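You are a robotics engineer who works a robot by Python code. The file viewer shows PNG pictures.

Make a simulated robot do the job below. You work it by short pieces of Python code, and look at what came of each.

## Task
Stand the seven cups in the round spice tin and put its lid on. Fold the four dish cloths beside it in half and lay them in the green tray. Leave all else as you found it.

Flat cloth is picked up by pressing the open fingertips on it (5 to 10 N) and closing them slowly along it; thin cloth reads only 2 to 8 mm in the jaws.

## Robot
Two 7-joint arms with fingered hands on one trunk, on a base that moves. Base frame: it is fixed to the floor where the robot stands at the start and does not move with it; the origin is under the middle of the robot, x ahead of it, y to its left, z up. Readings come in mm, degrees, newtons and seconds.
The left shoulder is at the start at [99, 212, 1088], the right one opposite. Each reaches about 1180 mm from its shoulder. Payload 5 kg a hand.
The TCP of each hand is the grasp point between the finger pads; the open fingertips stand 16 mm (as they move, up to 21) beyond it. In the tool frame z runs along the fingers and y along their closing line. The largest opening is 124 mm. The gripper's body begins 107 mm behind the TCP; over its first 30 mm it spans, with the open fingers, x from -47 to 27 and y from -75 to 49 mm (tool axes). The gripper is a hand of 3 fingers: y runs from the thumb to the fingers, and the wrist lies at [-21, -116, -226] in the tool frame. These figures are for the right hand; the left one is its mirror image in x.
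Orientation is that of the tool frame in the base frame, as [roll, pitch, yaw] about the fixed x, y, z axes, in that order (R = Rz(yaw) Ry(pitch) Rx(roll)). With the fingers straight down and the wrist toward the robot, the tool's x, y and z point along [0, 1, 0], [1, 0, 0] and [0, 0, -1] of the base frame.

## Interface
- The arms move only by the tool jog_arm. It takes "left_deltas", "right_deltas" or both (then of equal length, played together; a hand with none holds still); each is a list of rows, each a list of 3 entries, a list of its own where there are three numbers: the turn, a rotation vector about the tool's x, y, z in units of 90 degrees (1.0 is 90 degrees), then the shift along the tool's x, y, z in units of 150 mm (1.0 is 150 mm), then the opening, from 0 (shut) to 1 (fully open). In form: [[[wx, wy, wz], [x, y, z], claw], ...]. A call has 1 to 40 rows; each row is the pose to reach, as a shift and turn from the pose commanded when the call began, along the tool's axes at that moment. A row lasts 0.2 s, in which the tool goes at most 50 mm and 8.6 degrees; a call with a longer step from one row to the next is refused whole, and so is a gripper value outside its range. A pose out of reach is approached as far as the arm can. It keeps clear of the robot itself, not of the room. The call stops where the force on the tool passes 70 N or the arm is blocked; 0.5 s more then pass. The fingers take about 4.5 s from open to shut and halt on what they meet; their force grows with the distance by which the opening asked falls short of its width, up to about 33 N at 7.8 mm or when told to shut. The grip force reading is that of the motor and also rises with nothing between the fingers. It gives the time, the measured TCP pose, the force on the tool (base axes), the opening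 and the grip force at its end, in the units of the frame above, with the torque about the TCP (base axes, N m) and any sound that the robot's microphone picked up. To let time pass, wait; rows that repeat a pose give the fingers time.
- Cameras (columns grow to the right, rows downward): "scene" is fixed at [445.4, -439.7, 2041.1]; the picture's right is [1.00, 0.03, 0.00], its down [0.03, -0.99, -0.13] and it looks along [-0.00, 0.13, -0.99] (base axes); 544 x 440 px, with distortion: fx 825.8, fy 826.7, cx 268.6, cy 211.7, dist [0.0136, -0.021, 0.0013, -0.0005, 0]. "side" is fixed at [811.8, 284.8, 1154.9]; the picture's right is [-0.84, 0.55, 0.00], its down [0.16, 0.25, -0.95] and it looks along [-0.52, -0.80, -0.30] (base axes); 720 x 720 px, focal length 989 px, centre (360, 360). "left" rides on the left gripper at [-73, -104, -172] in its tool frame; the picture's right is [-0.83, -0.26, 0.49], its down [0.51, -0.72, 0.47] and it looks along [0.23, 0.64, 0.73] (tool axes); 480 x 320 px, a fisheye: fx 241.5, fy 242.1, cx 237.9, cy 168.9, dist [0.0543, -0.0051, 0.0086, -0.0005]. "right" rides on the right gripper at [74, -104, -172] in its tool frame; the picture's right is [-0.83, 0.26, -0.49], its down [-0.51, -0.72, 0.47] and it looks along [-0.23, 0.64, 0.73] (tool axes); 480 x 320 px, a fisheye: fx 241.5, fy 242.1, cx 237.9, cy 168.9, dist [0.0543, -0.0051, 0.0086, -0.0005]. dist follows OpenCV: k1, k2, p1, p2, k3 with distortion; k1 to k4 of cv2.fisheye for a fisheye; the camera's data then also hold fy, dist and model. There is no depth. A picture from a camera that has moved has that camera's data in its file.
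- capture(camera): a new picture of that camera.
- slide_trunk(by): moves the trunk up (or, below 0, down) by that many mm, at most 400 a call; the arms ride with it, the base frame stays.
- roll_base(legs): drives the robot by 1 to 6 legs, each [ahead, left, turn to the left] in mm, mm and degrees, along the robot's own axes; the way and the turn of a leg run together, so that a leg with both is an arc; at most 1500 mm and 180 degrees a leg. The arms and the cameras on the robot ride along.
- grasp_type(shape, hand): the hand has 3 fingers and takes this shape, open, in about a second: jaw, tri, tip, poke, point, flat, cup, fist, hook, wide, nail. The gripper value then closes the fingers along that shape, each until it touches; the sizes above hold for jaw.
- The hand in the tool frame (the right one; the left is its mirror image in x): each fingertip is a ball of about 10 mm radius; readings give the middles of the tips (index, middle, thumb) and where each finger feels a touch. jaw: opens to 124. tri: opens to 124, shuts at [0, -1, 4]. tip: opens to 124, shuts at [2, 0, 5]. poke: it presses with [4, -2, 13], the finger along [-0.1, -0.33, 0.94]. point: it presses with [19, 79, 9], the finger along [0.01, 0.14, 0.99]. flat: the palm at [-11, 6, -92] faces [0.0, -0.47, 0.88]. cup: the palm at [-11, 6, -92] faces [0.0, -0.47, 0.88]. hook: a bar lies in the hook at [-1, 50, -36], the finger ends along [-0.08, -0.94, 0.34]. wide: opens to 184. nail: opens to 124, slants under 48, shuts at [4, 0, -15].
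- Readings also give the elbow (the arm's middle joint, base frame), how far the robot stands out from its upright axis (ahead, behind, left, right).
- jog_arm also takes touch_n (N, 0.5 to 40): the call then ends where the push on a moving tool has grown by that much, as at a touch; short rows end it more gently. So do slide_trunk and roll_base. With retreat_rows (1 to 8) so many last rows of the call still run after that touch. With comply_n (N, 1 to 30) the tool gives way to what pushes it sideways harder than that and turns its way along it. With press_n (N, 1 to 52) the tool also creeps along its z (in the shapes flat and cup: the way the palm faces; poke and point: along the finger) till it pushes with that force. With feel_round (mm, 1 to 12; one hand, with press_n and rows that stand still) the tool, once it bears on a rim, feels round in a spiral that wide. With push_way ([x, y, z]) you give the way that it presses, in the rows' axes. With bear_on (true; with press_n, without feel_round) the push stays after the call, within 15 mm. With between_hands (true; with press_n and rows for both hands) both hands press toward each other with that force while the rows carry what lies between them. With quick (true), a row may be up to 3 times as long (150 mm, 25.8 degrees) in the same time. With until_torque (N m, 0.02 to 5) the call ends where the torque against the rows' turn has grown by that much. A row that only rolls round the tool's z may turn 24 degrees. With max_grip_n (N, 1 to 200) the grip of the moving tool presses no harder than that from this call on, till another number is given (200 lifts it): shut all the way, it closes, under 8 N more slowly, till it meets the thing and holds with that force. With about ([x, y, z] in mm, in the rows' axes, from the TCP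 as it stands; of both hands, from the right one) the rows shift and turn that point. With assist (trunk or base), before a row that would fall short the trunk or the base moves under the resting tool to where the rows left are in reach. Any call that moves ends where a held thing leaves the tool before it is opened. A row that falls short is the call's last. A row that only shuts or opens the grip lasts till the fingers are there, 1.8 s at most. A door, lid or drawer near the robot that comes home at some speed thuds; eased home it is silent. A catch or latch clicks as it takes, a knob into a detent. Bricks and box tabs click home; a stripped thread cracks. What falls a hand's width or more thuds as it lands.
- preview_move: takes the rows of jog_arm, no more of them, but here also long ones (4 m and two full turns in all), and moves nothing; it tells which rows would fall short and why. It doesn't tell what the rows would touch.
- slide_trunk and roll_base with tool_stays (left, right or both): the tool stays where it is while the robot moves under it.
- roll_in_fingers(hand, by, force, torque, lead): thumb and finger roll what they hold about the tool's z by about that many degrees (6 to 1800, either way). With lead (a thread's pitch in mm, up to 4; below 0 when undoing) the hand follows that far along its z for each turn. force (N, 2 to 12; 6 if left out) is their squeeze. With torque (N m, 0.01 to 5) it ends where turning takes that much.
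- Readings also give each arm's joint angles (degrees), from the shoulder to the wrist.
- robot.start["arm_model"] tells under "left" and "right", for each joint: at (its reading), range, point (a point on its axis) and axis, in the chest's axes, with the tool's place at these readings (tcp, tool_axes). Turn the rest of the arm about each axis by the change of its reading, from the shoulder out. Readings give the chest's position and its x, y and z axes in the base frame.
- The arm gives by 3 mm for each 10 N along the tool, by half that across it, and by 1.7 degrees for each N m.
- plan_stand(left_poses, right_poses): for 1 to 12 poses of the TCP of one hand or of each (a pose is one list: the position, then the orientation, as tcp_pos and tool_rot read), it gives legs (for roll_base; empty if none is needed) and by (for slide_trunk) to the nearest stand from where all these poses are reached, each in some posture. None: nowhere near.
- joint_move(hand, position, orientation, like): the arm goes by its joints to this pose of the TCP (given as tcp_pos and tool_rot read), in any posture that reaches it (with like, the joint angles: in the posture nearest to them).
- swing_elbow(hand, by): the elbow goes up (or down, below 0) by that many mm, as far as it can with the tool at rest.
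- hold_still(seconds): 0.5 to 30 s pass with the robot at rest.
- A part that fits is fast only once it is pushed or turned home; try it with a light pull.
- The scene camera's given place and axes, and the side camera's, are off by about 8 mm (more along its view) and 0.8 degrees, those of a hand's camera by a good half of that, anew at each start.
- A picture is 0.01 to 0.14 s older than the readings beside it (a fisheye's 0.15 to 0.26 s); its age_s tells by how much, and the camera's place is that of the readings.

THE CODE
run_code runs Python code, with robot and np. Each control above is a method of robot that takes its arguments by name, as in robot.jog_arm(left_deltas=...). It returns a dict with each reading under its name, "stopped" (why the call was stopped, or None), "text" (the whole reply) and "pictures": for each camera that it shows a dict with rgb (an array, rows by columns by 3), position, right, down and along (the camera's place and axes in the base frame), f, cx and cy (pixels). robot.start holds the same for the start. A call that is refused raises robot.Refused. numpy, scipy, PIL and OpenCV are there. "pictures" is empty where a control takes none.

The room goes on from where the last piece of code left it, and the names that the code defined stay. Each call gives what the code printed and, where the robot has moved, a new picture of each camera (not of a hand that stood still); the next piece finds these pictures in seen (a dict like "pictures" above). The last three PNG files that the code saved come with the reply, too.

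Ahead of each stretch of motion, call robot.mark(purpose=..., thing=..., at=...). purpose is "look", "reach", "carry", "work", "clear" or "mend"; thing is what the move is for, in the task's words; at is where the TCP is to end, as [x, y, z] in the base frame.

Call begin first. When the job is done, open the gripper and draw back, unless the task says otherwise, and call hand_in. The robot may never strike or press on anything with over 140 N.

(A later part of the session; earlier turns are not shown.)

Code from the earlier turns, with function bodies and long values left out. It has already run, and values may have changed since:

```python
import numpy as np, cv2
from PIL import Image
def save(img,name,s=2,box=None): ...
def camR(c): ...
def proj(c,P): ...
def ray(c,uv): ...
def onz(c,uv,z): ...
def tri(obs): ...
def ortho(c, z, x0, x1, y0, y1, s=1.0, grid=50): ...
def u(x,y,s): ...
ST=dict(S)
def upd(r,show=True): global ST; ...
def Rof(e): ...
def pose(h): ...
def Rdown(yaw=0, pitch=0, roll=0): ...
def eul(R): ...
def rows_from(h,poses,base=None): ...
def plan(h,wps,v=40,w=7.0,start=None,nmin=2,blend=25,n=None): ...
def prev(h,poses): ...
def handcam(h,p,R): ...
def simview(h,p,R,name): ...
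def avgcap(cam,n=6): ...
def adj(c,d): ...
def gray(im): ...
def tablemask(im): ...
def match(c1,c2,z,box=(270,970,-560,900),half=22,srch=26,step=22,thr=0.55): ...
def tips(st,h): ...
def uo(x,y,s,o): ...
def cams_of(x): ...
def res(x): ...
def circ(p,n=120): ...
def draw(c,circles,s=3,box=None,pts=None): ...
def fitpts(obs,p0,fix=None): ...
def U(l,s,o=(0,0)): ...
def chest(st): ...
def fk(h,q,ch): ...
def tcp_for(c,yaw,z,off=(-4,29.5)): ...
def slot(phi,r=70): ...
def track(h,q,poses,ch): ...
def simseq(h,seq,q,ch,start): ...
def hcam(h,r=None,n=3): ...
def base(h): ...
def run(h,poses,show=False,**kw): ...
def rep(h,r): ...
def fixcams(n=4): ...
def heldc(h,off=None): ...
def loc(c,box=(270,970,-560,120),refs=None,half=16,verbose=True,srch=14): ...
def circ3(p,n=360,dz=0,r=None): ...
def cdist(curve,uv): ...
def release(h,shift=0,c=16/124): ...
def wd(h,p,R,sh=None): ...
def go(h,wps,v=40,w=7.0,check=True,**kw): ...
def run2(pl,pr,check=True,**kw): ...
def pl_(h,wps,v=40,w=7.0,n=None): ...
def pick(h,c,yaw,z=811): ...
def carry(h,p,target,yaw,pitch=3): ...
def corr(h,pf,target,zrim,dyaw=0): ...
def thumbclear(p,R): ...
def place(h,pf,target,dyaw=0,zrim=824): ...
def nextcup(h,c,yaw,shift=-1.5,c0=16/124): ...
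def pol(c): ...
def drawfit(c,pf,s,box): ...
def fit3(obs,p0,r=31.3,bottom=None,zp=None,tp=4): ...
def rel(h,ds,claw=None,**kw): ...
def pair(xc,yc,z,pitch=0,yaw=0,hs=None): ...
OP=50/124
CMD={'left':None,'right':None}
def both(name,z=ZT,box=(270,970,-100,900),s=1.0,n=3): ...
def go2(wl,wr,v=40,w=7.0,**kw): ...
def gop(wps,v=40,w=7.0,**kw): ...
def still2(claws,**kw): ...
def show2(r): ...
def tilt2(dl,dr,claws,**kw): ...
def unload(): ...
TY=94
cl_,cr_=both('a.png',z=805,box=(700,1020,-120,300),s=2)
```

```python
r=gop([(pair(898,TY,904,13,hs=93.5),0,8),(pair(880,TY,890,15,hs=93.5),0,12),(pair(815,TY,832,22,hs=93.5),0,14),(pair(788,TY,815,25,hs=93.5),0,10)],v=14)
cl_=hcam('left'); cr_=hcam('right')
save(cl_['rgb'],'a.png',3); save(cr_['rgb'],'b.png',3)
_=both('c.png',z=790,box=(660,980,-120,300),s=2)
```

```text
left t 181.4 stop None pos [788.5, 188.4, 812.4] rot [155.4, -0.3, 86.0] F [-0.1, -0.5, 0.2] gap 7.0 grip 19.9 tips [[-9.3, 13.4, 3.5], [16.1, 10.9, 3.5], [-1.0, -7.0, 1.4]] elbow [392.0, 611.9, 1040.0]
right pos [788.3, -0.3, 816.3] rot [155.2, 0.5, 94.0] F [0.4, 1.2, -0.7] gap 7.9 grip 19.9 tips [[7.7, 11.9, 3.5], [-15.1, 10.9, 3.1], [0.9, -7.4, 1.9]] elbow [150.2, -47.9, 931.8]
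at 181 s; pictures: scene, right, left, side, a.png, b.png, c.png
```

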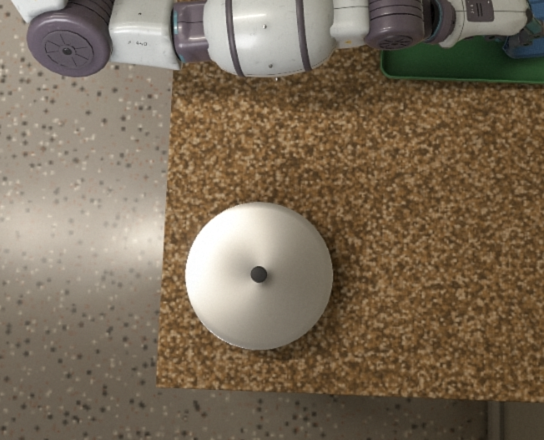

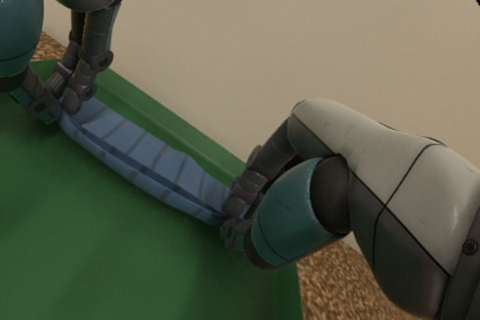

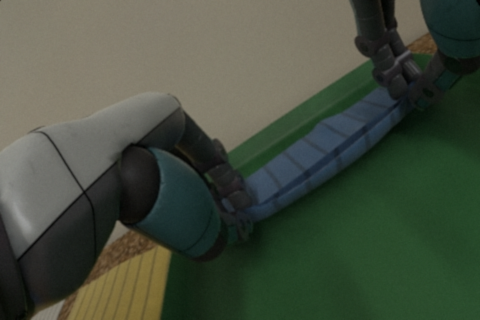

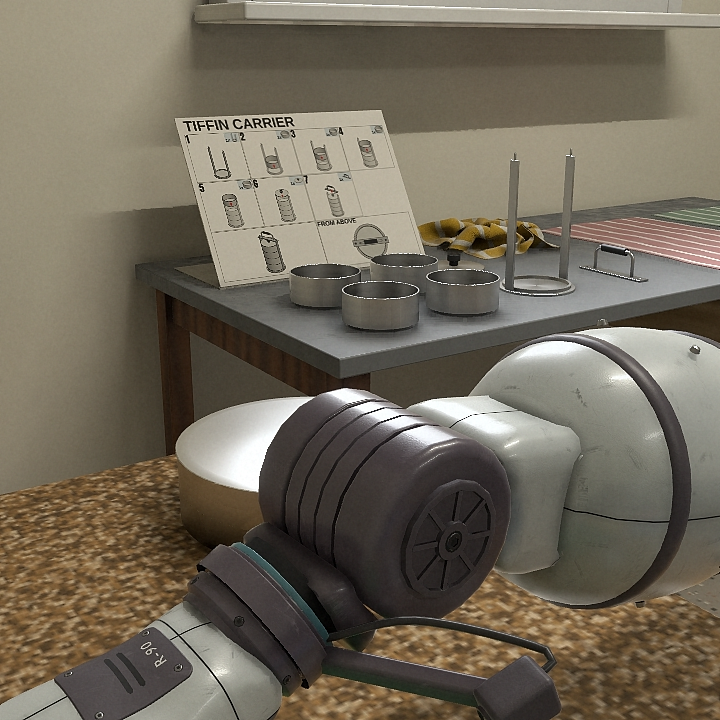

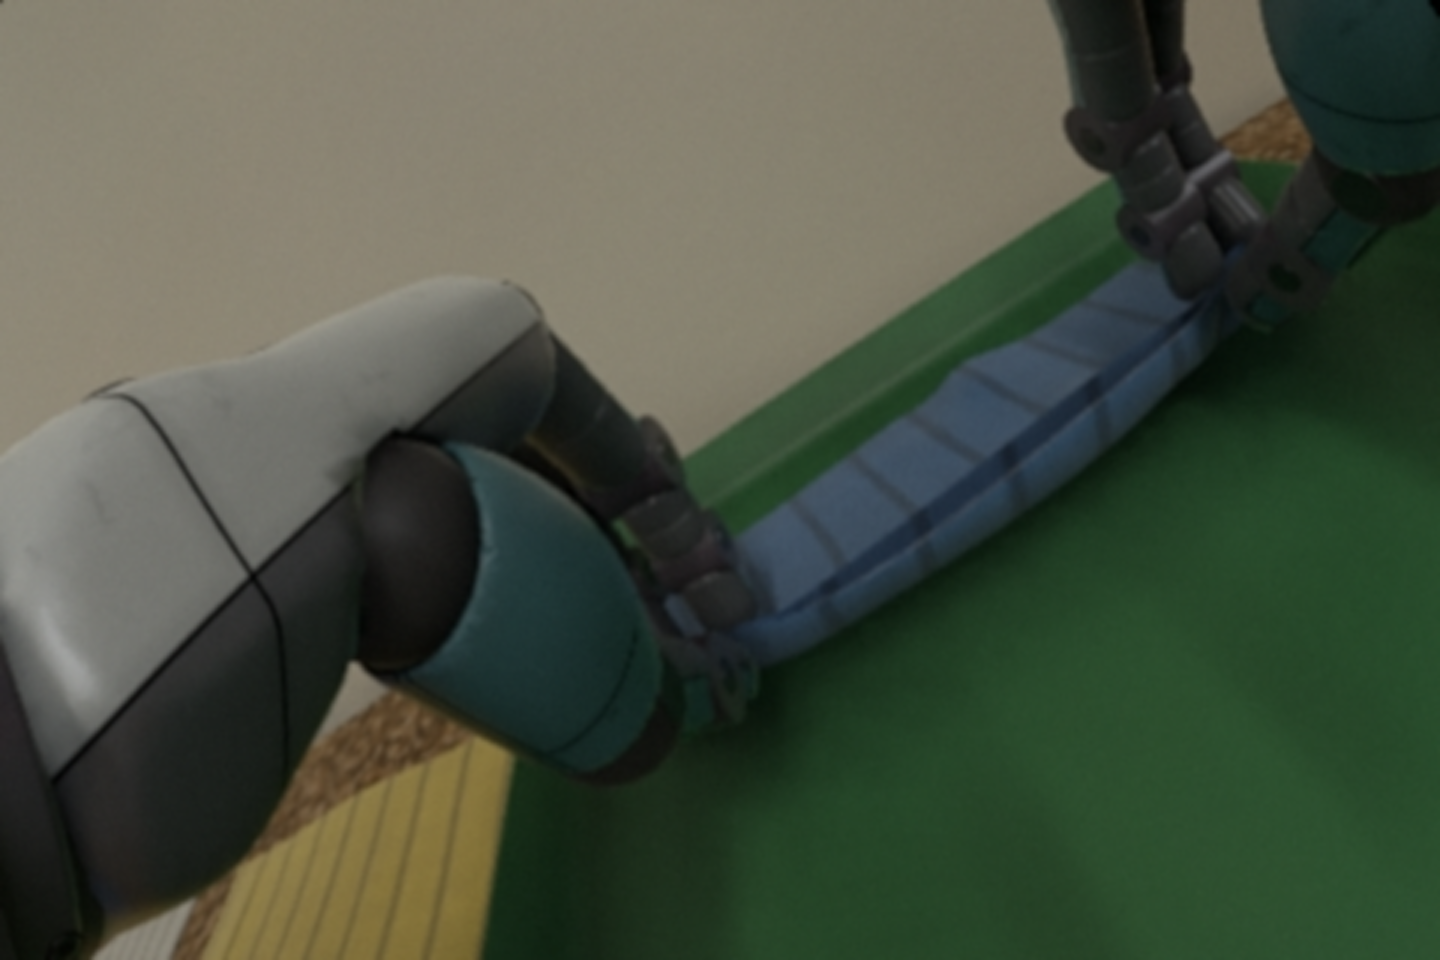

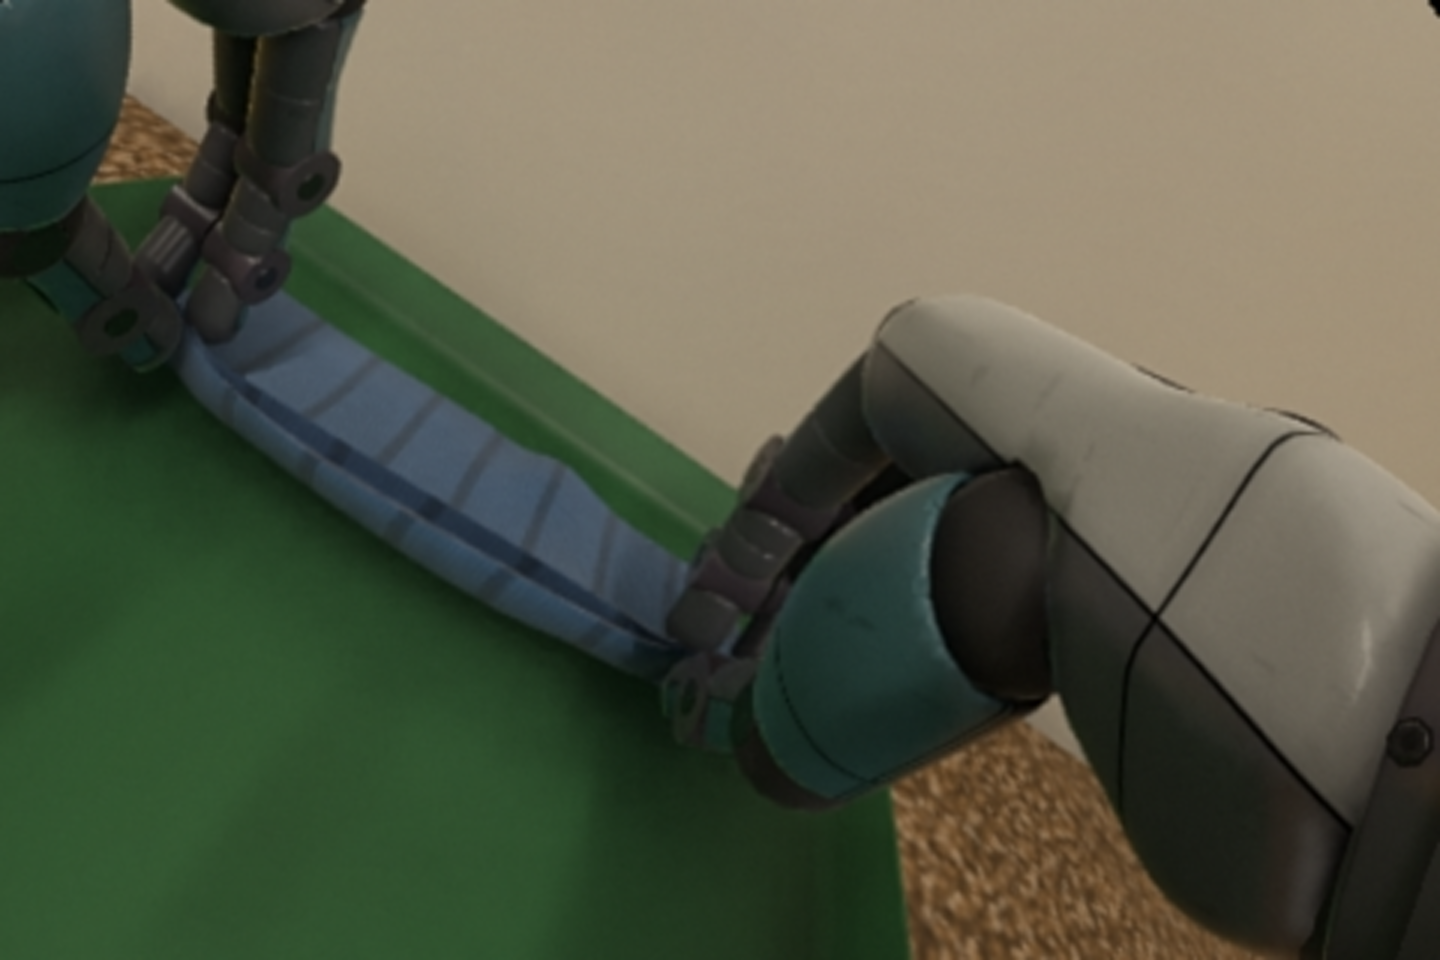

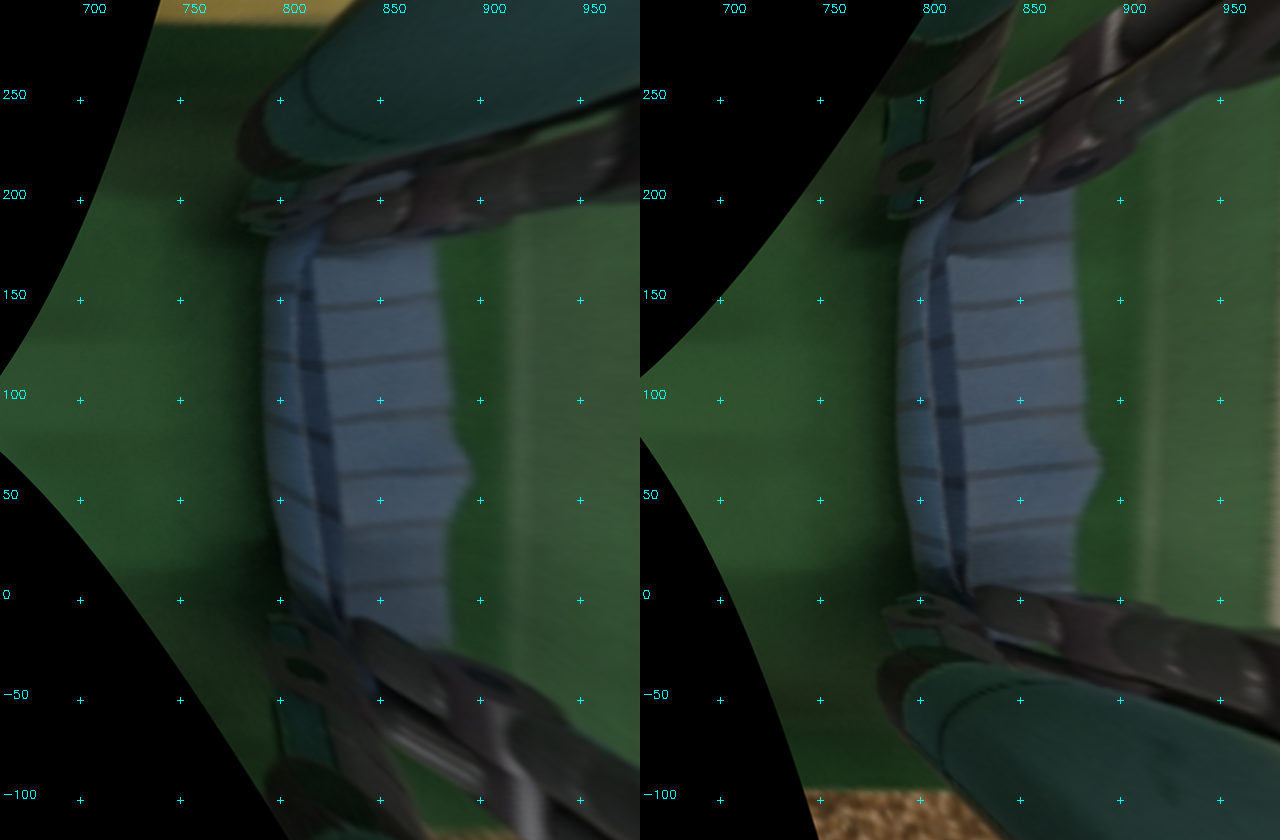

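```python
CMD={'left':None,'right':None}
r=gop([(pair(762,TY,810,34,hs=94),0)],v=7,w=2.5,touch_n=4)
cl_=hcam('left'); cr_=hcam('right')
save(cl_['rgb'],'a.png',3); save(cr_['rgb'],'b.png',3)
_=both('c.png',z=790,box=(660,980,-120,300),s=2)
```

```text
left t 183.2 stop None pos [762.4, 187.1, 809.5] rot [146.1, 0.3, 86.1] F [-0.1, 0.1, 0.2] gap 6.9 grip 20.6 tips [[-9.3, 13.4, 3.5], [16.1, 10.9, 3.5], [-1.0, -7.0, 1.4]] elbow [373.0, 624.9, 1018.0]
right pos [762.5, -0.4, 809.6] rot [146.2, 0.2, 93.7] F [0.3, 0.5, -0.9] gap 7.9 grip 19.9 tips [[7.7, 11.9, 3.5], [-15.1, 10.9, 3.1], [0.9, -7.4, 1.9]] elbow [99.8, -45.1, 917.1]
at 183 s; pictures: scene, right, left, side, a.png, b.png, c.png
```

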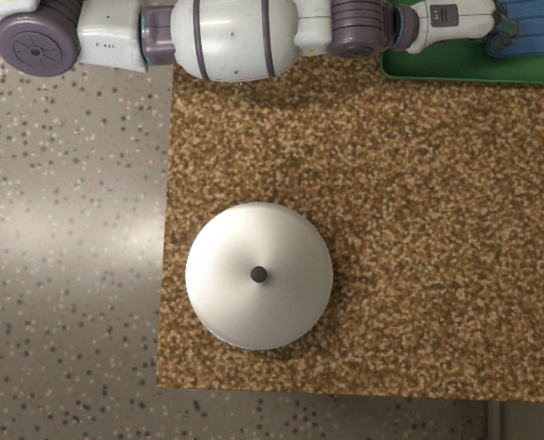

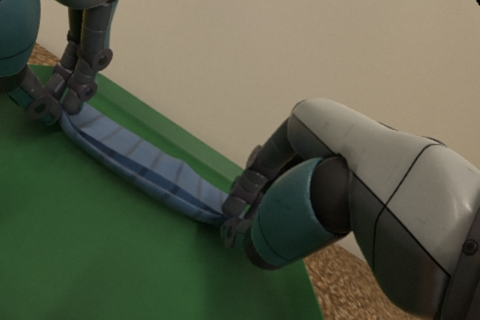

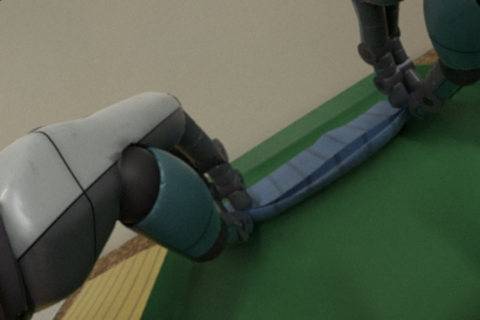

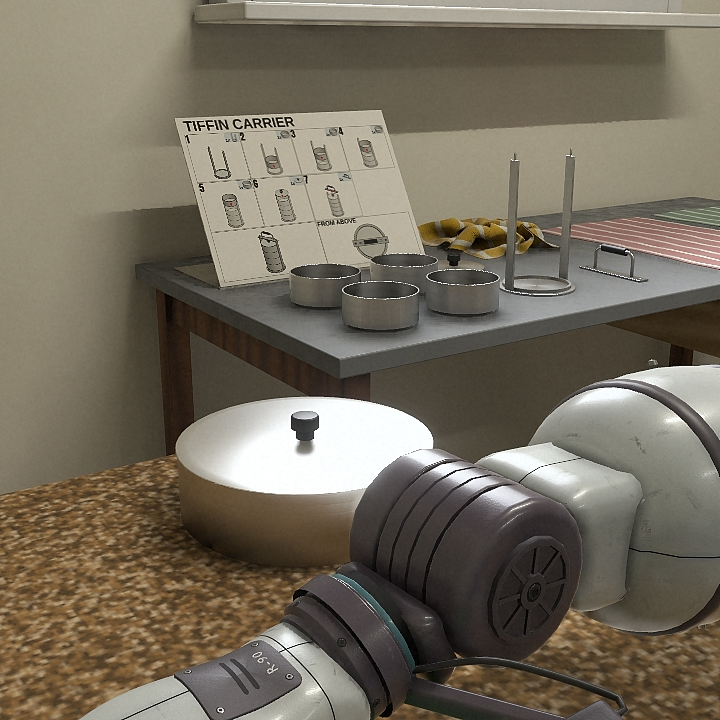

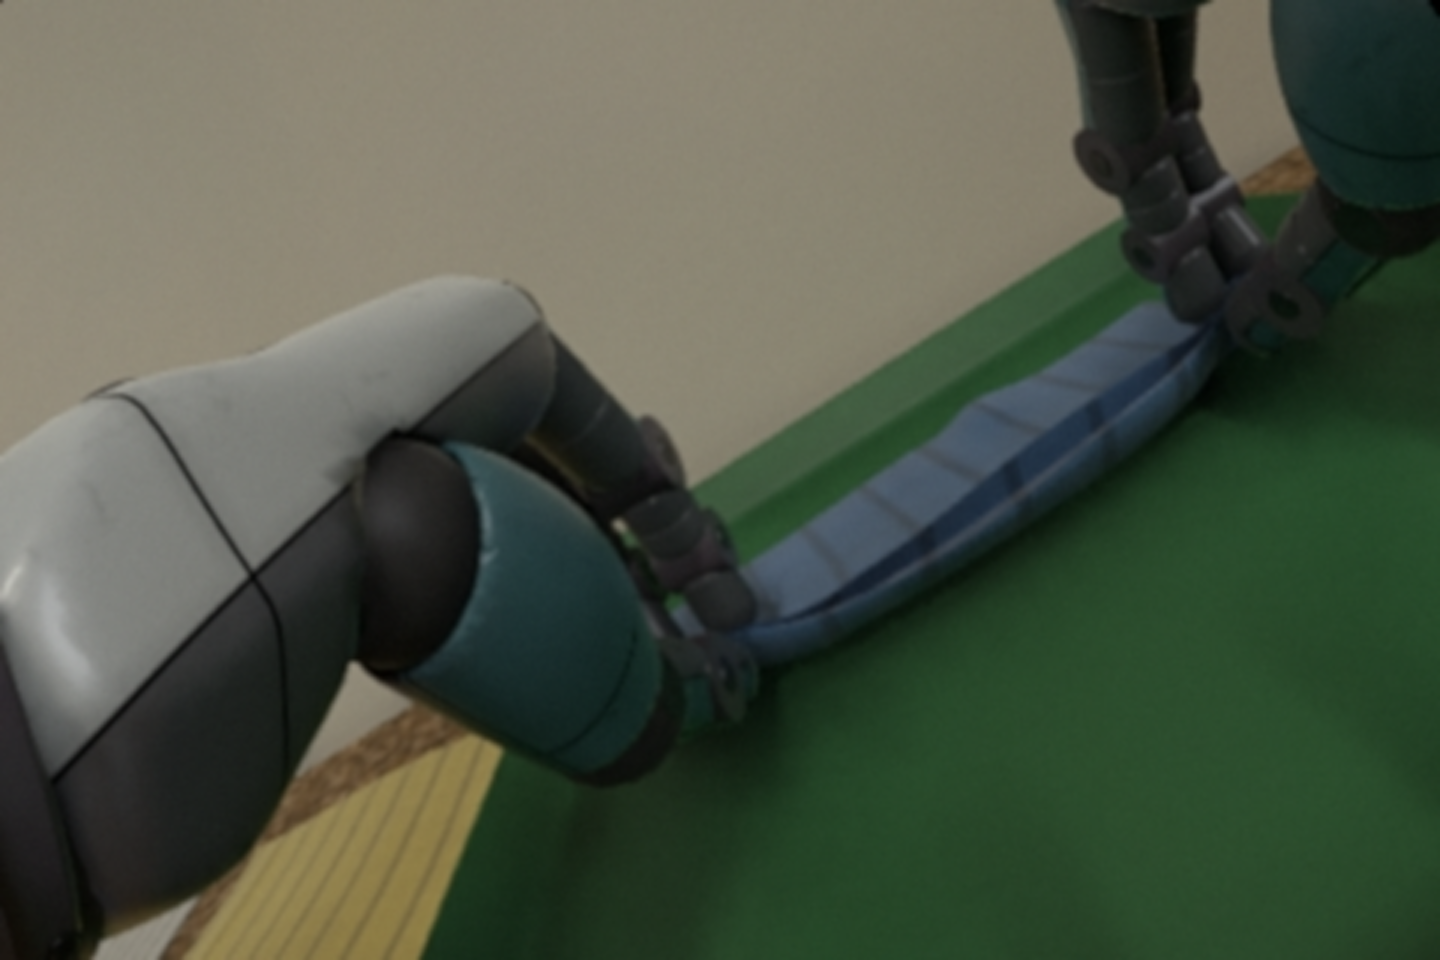

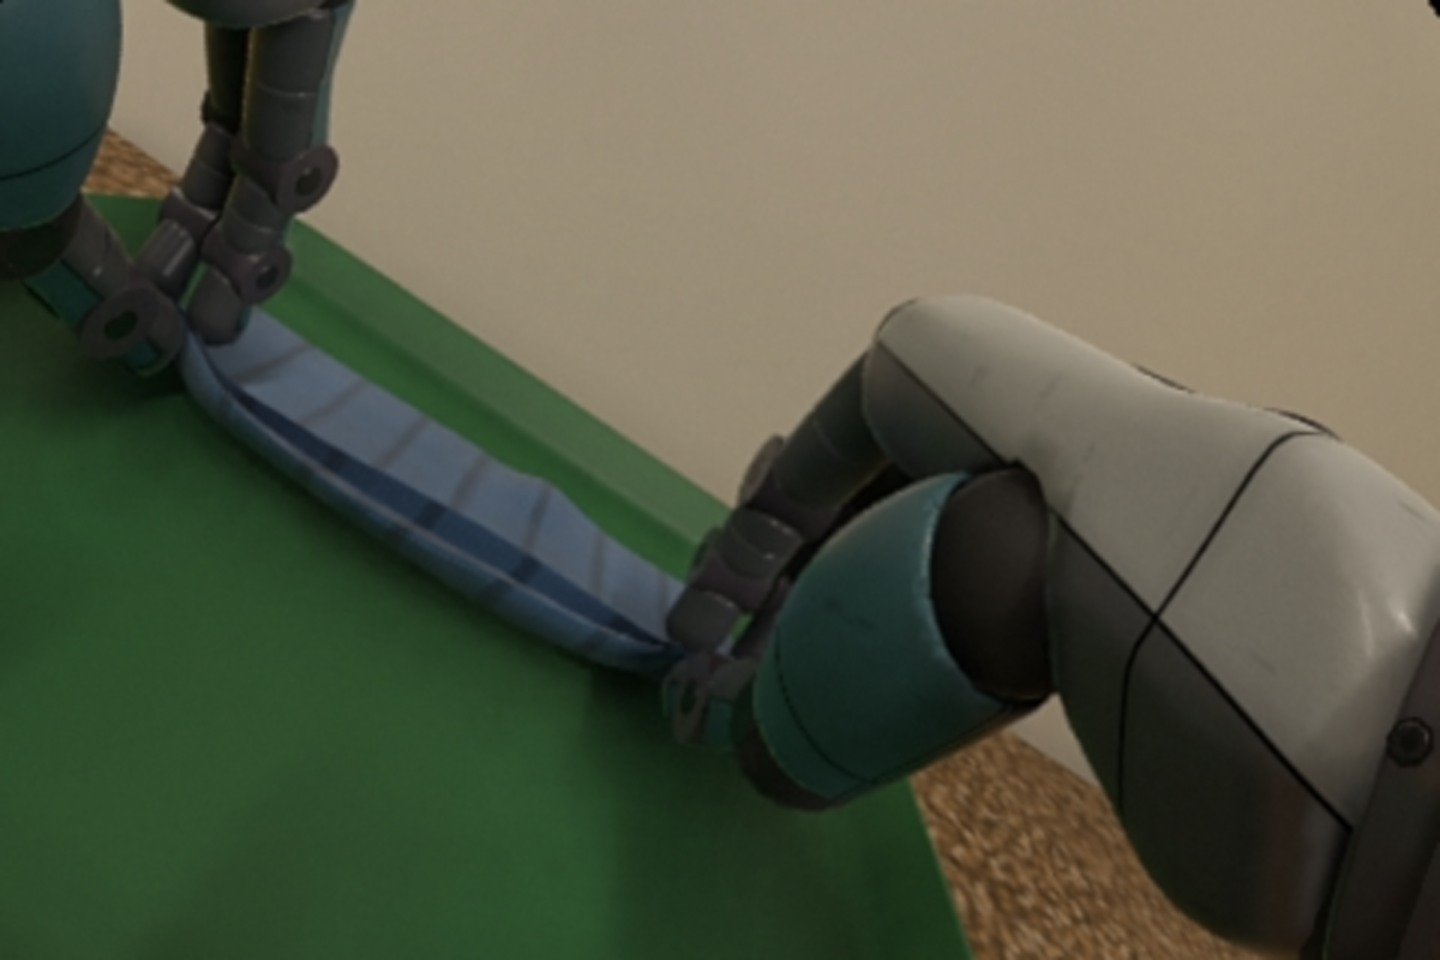

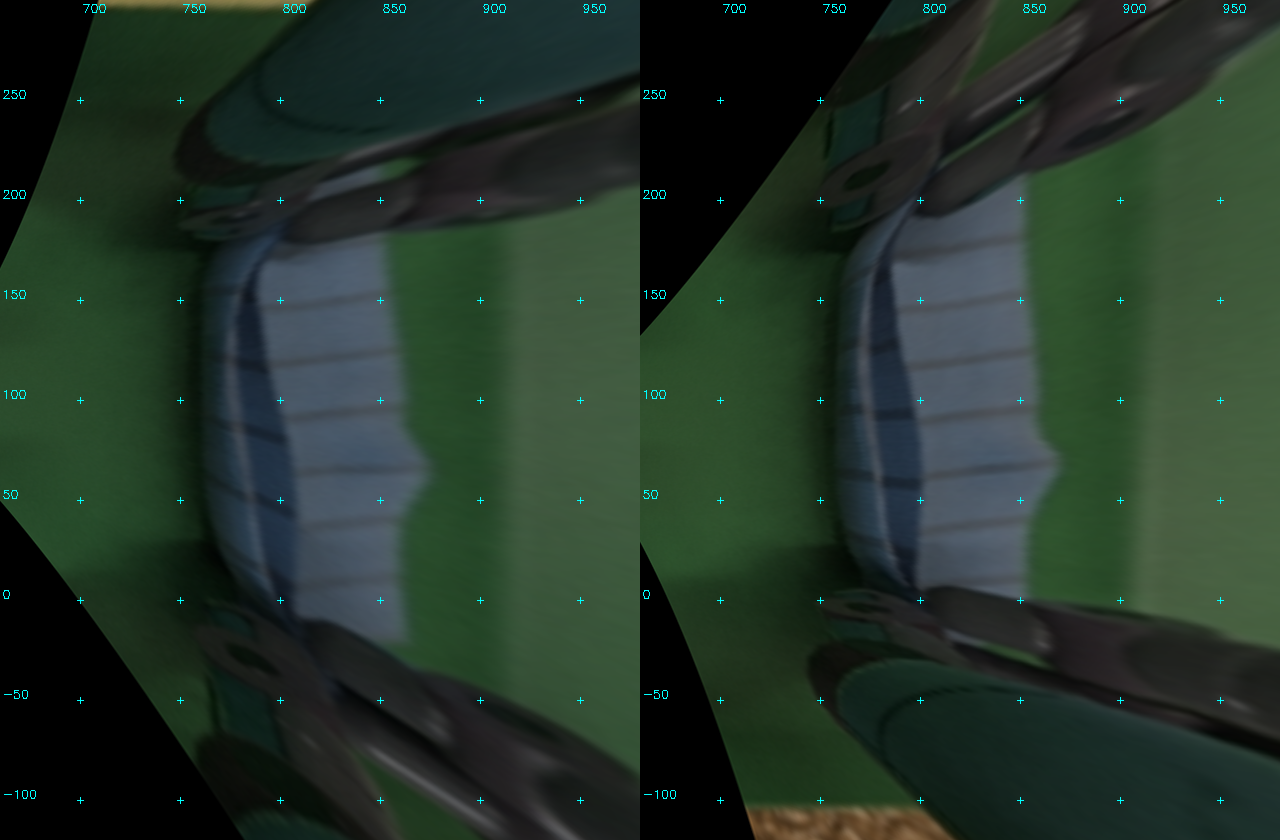

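```python
robot.mark(purpose='clear',thing='blue dish cloth',at=[735,0,880])
r=gop([(pair(761,TY,814,34,hs=94),14/124,1.6),(pair(759,TY,819,34,hs=94),28/124,1.8)],v=3)
r=gop([(pair(745,TY,835,30,hs=95),36/124,10),(pair(740,TY+10,890,10),OP,20)],v=20)
cl_=hcam('left'); cr_=hcam('right')
save(cl_['rgb'],'a.png',3); save(cr_['rgb'],'b.png',3)
_=both('c.png',z=790,box=(660,980,-120,300),s=2)
```

```text
left t 185.1 stop None pos [759.5, 187.3, 818.9] rot [146.1, 0.3, 86.1] F [0.0, 0.2, 0.0] gap 26.8 grip 0.1 tips [[-9.1, 24.3, 5.2], [14.8, 23.3, 5.2], [0.2, -25.1, 4.2]] elbow [374.1, 628.0, 1019.0]
right pos [759.7, -0.4, 818.6] rot [146.2, 0.2, 93.8] F [0.1, 0.3, -1.0] gap 25.9 grip 0.1 tips [[9.0, 23.1, 5.0], [-15.9, 23.7, 4.5], [-0.1, -23.6, 3.8]] elbow [97.9, -46.9, 917.1]
left t 187.2 stop None pos [740.1, 198.6, 889.1] rot [169.9, 0.4, 86.0] F [-0.3, 0.1, 0.0] gap 48.1 grip 0.1 tips [[-8.9, 34.8, 5.8], [15.3, 34.8, 4.6], [-0.2, -35.2, 2.7]] elbow [412.1, 638.0, 1070.9]
right pos [740.4, 8.6, 890.0] rot [170.1, 0.1, 93.9] F [-0.3, 0.3, 0.3] gap 47.9 grip 0.0 tips [[9.2, 33.5, 5.8], [-16.8, 35.3, 5.2], [-0.1, -35.7, 3.9]] elbow [170.9, -76.9, 959.0]
at 187 s; pictures: scene, right, left, side, a.png, b.png, c.png
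```

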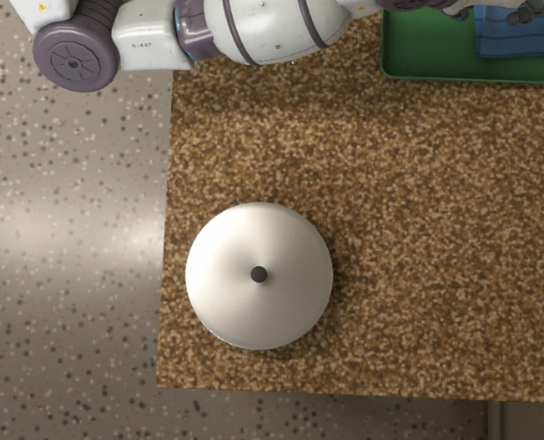

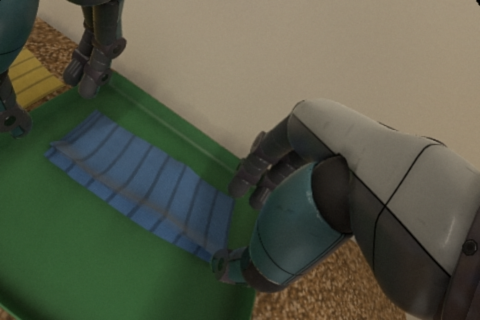

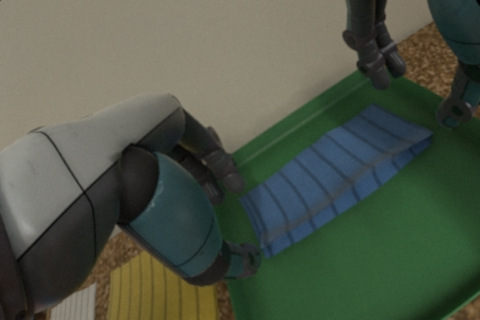

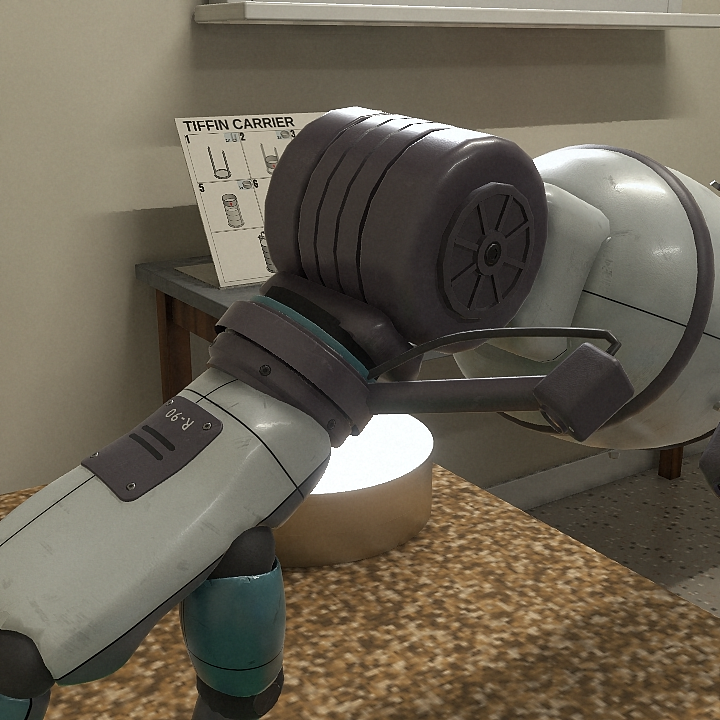

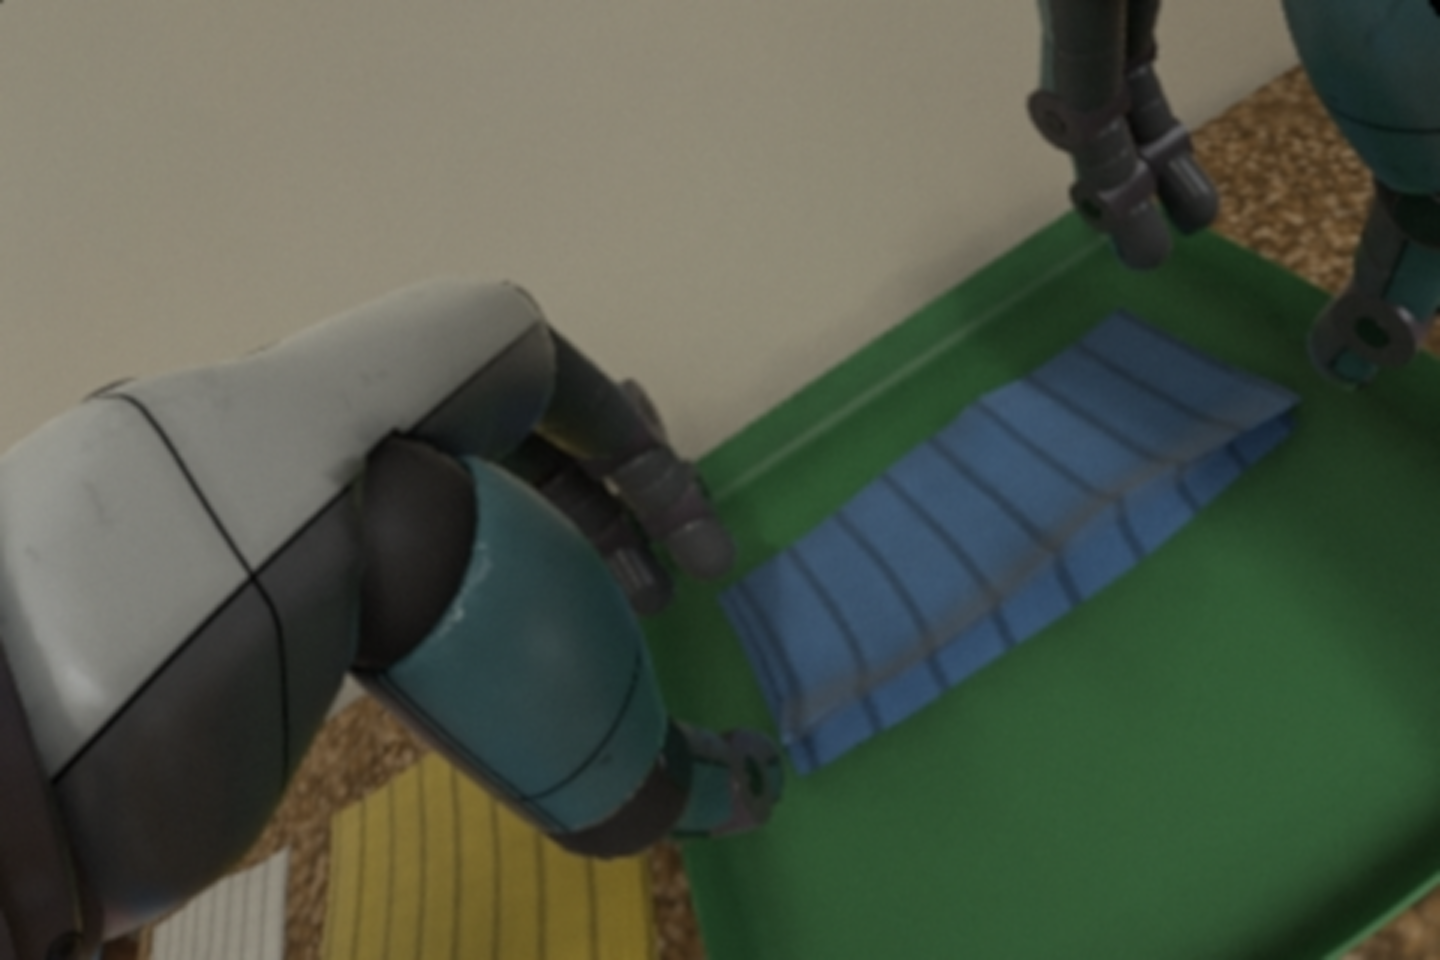

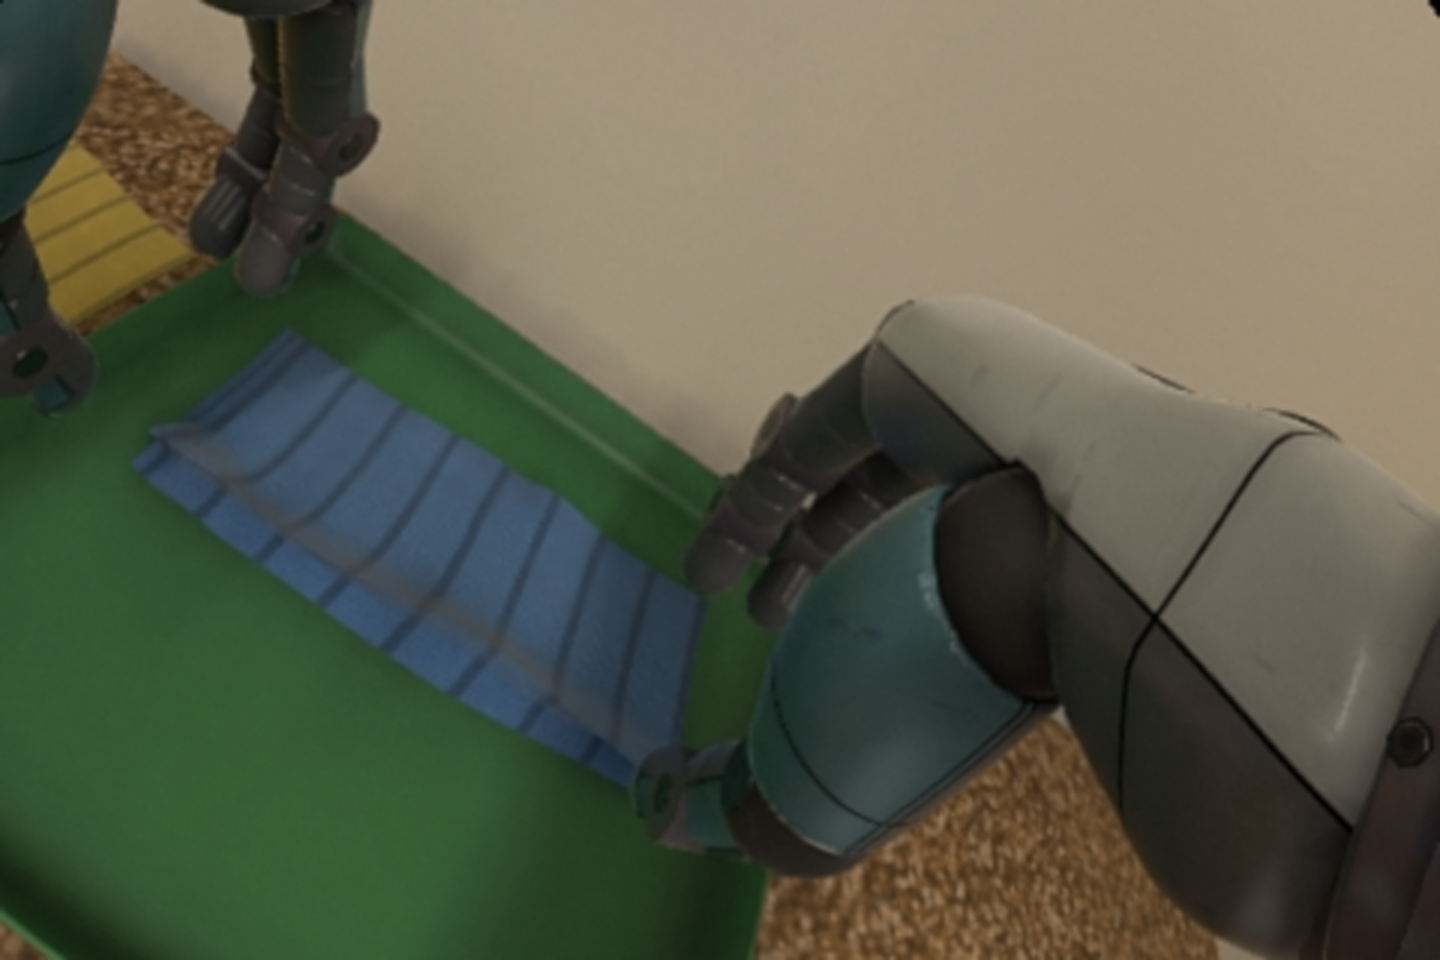

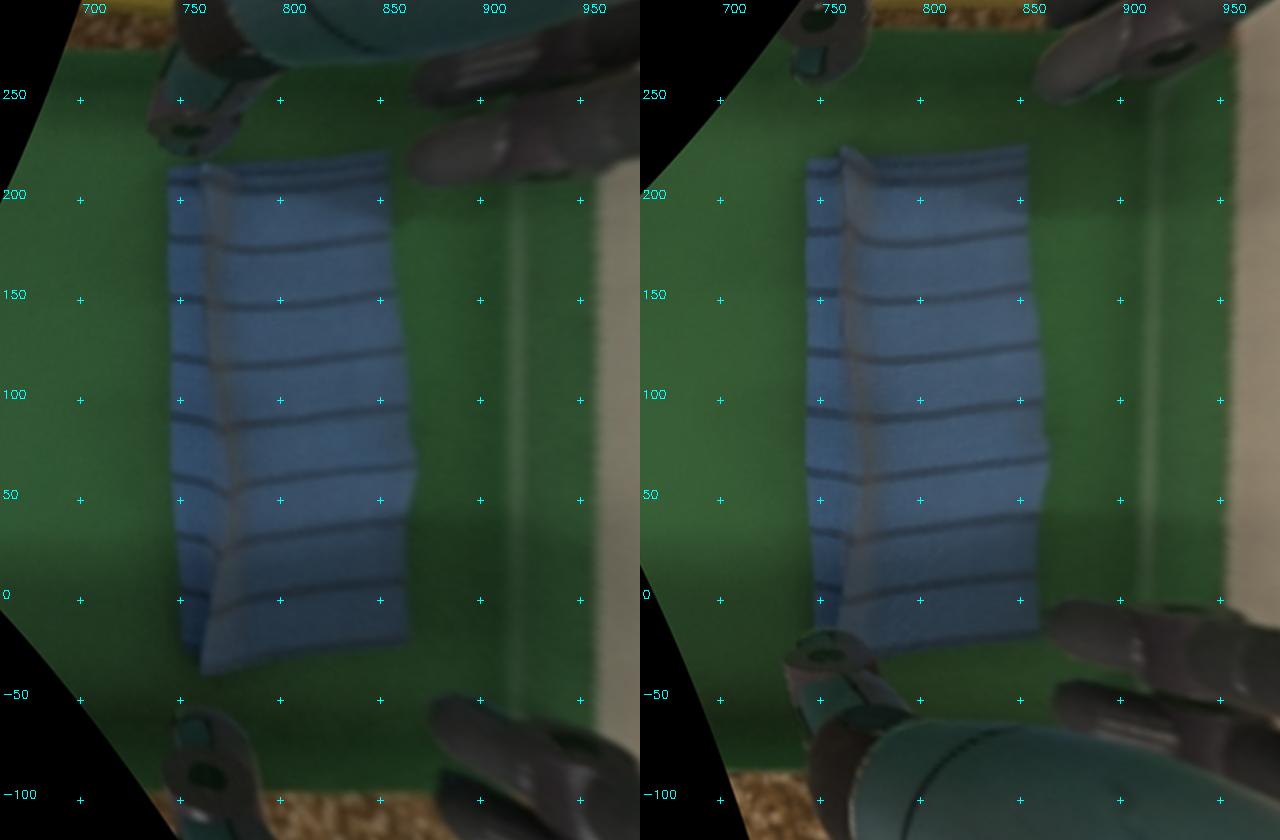

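```python
a,b=fixcams(8); cl_=hcam('left',n=8); cr_=hcam('right',n=8)
def enh(im,box,s,g=0.7):
    x=im[box[1]:box[3],box[0]:box[2]].astype(float); x=np.clip(x/np.percentile(x,99.5),0,1)**g*255
    return cv2.resize(x.astype(np.uint8),None,fx=s,fy=s,interpolation=cv2.INTER_CUBIC)
Image.fromarray(enh(a['rgb'],(440,0,544,90),10)).save('a.png')
Image.fromarray(enh(cl_['rgb'],(340,90,450,190),10)).save('b.png')
Image.fromarray(enh(cr_['rgb'],(30,100,140,200),10)).save('c.png')
```

```text
at 187 s; pictures: a.png, b.png, c.png
```

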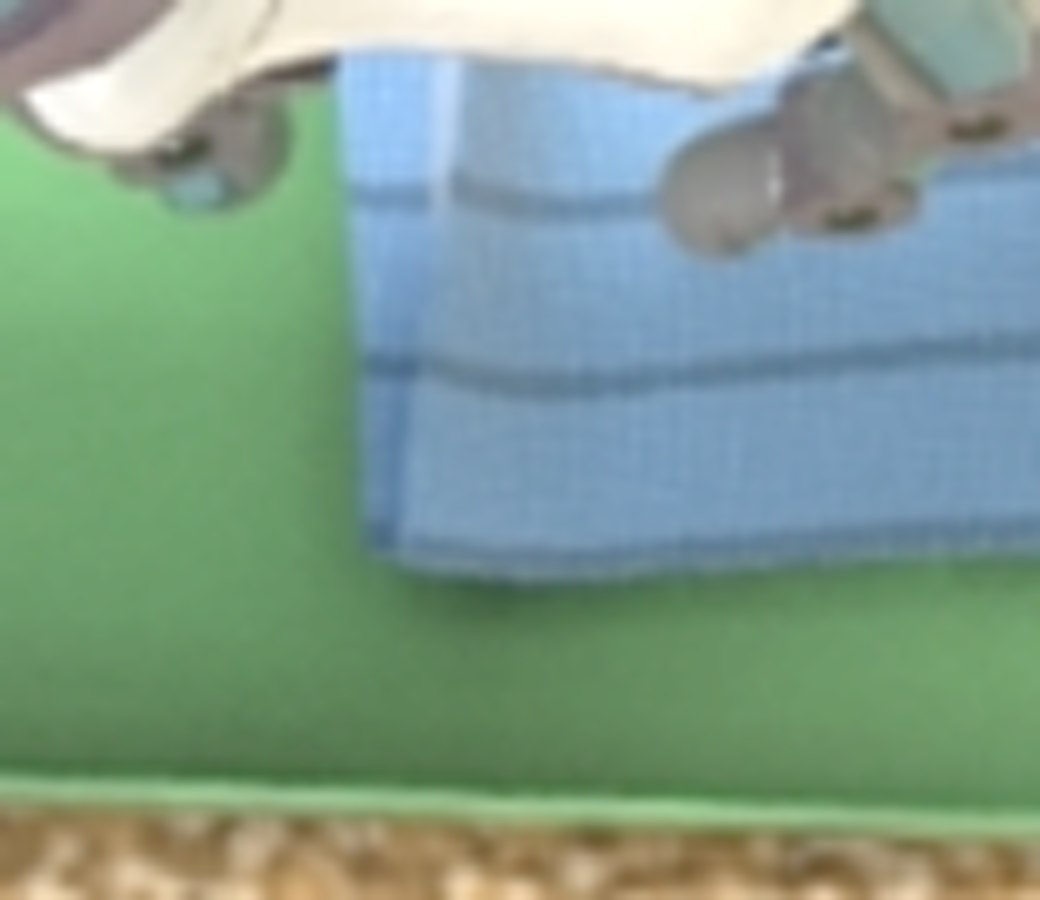

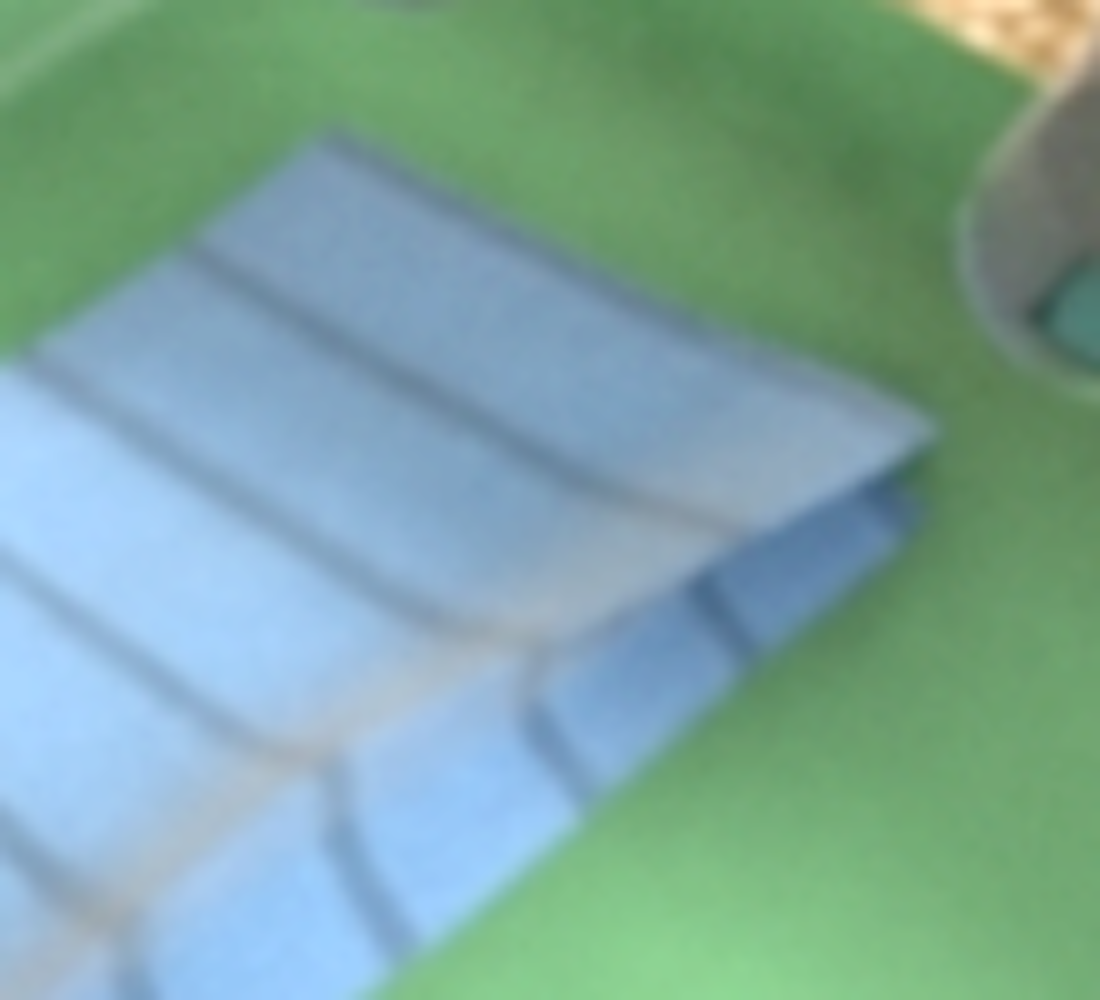

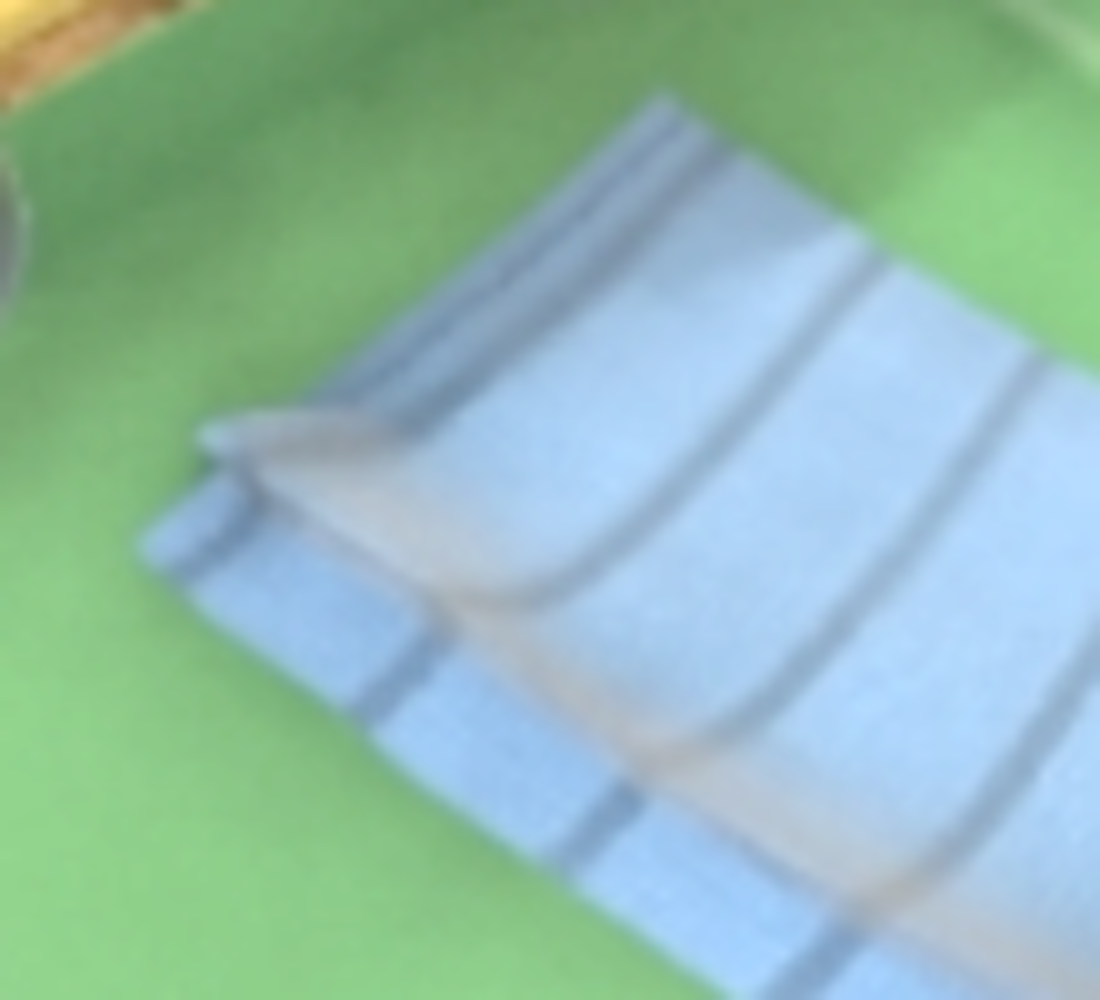

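```python
OP=36/124
robot.mark(purpose='reach',thing='yellow dish cloth',at=[746,332,798])
r=gop([(pair(746,380,880,2),OP),(pair(746,427,845,0),OP,24)],v=42)
cl_,cr_=both('a.png',z=782,box=(580,940,250,600),s=2)
```

```text
left t 190.1 stop None pos [745.9, 520.8, 843.7] rot [179.8, 0.4, 86.0] F [-0.2, 0.2, -0.1] gap 34.2 grip 0.0 tips [[-9.4, 27.6, 5.7], [15.3, 27.9, 5.8], [0.2, -29.1, 3.9]] elbow [329.9, 876.0, 1100.0]
right pos [746.4, 331.9, 845.2] rot [-179.8, 0.0, 93.9] F [-0.3, 0.4, 0.6] gap 37.2 grip 0.1 tips [[8.1, 27.7, 5.2], [-15.9, 28.1, 5.2], [-0.5, -28.3, 4.2]] elbow [267.1, 93.0, 935.0]
at 190 s; pictures: scene, right, left, side, a.png
```

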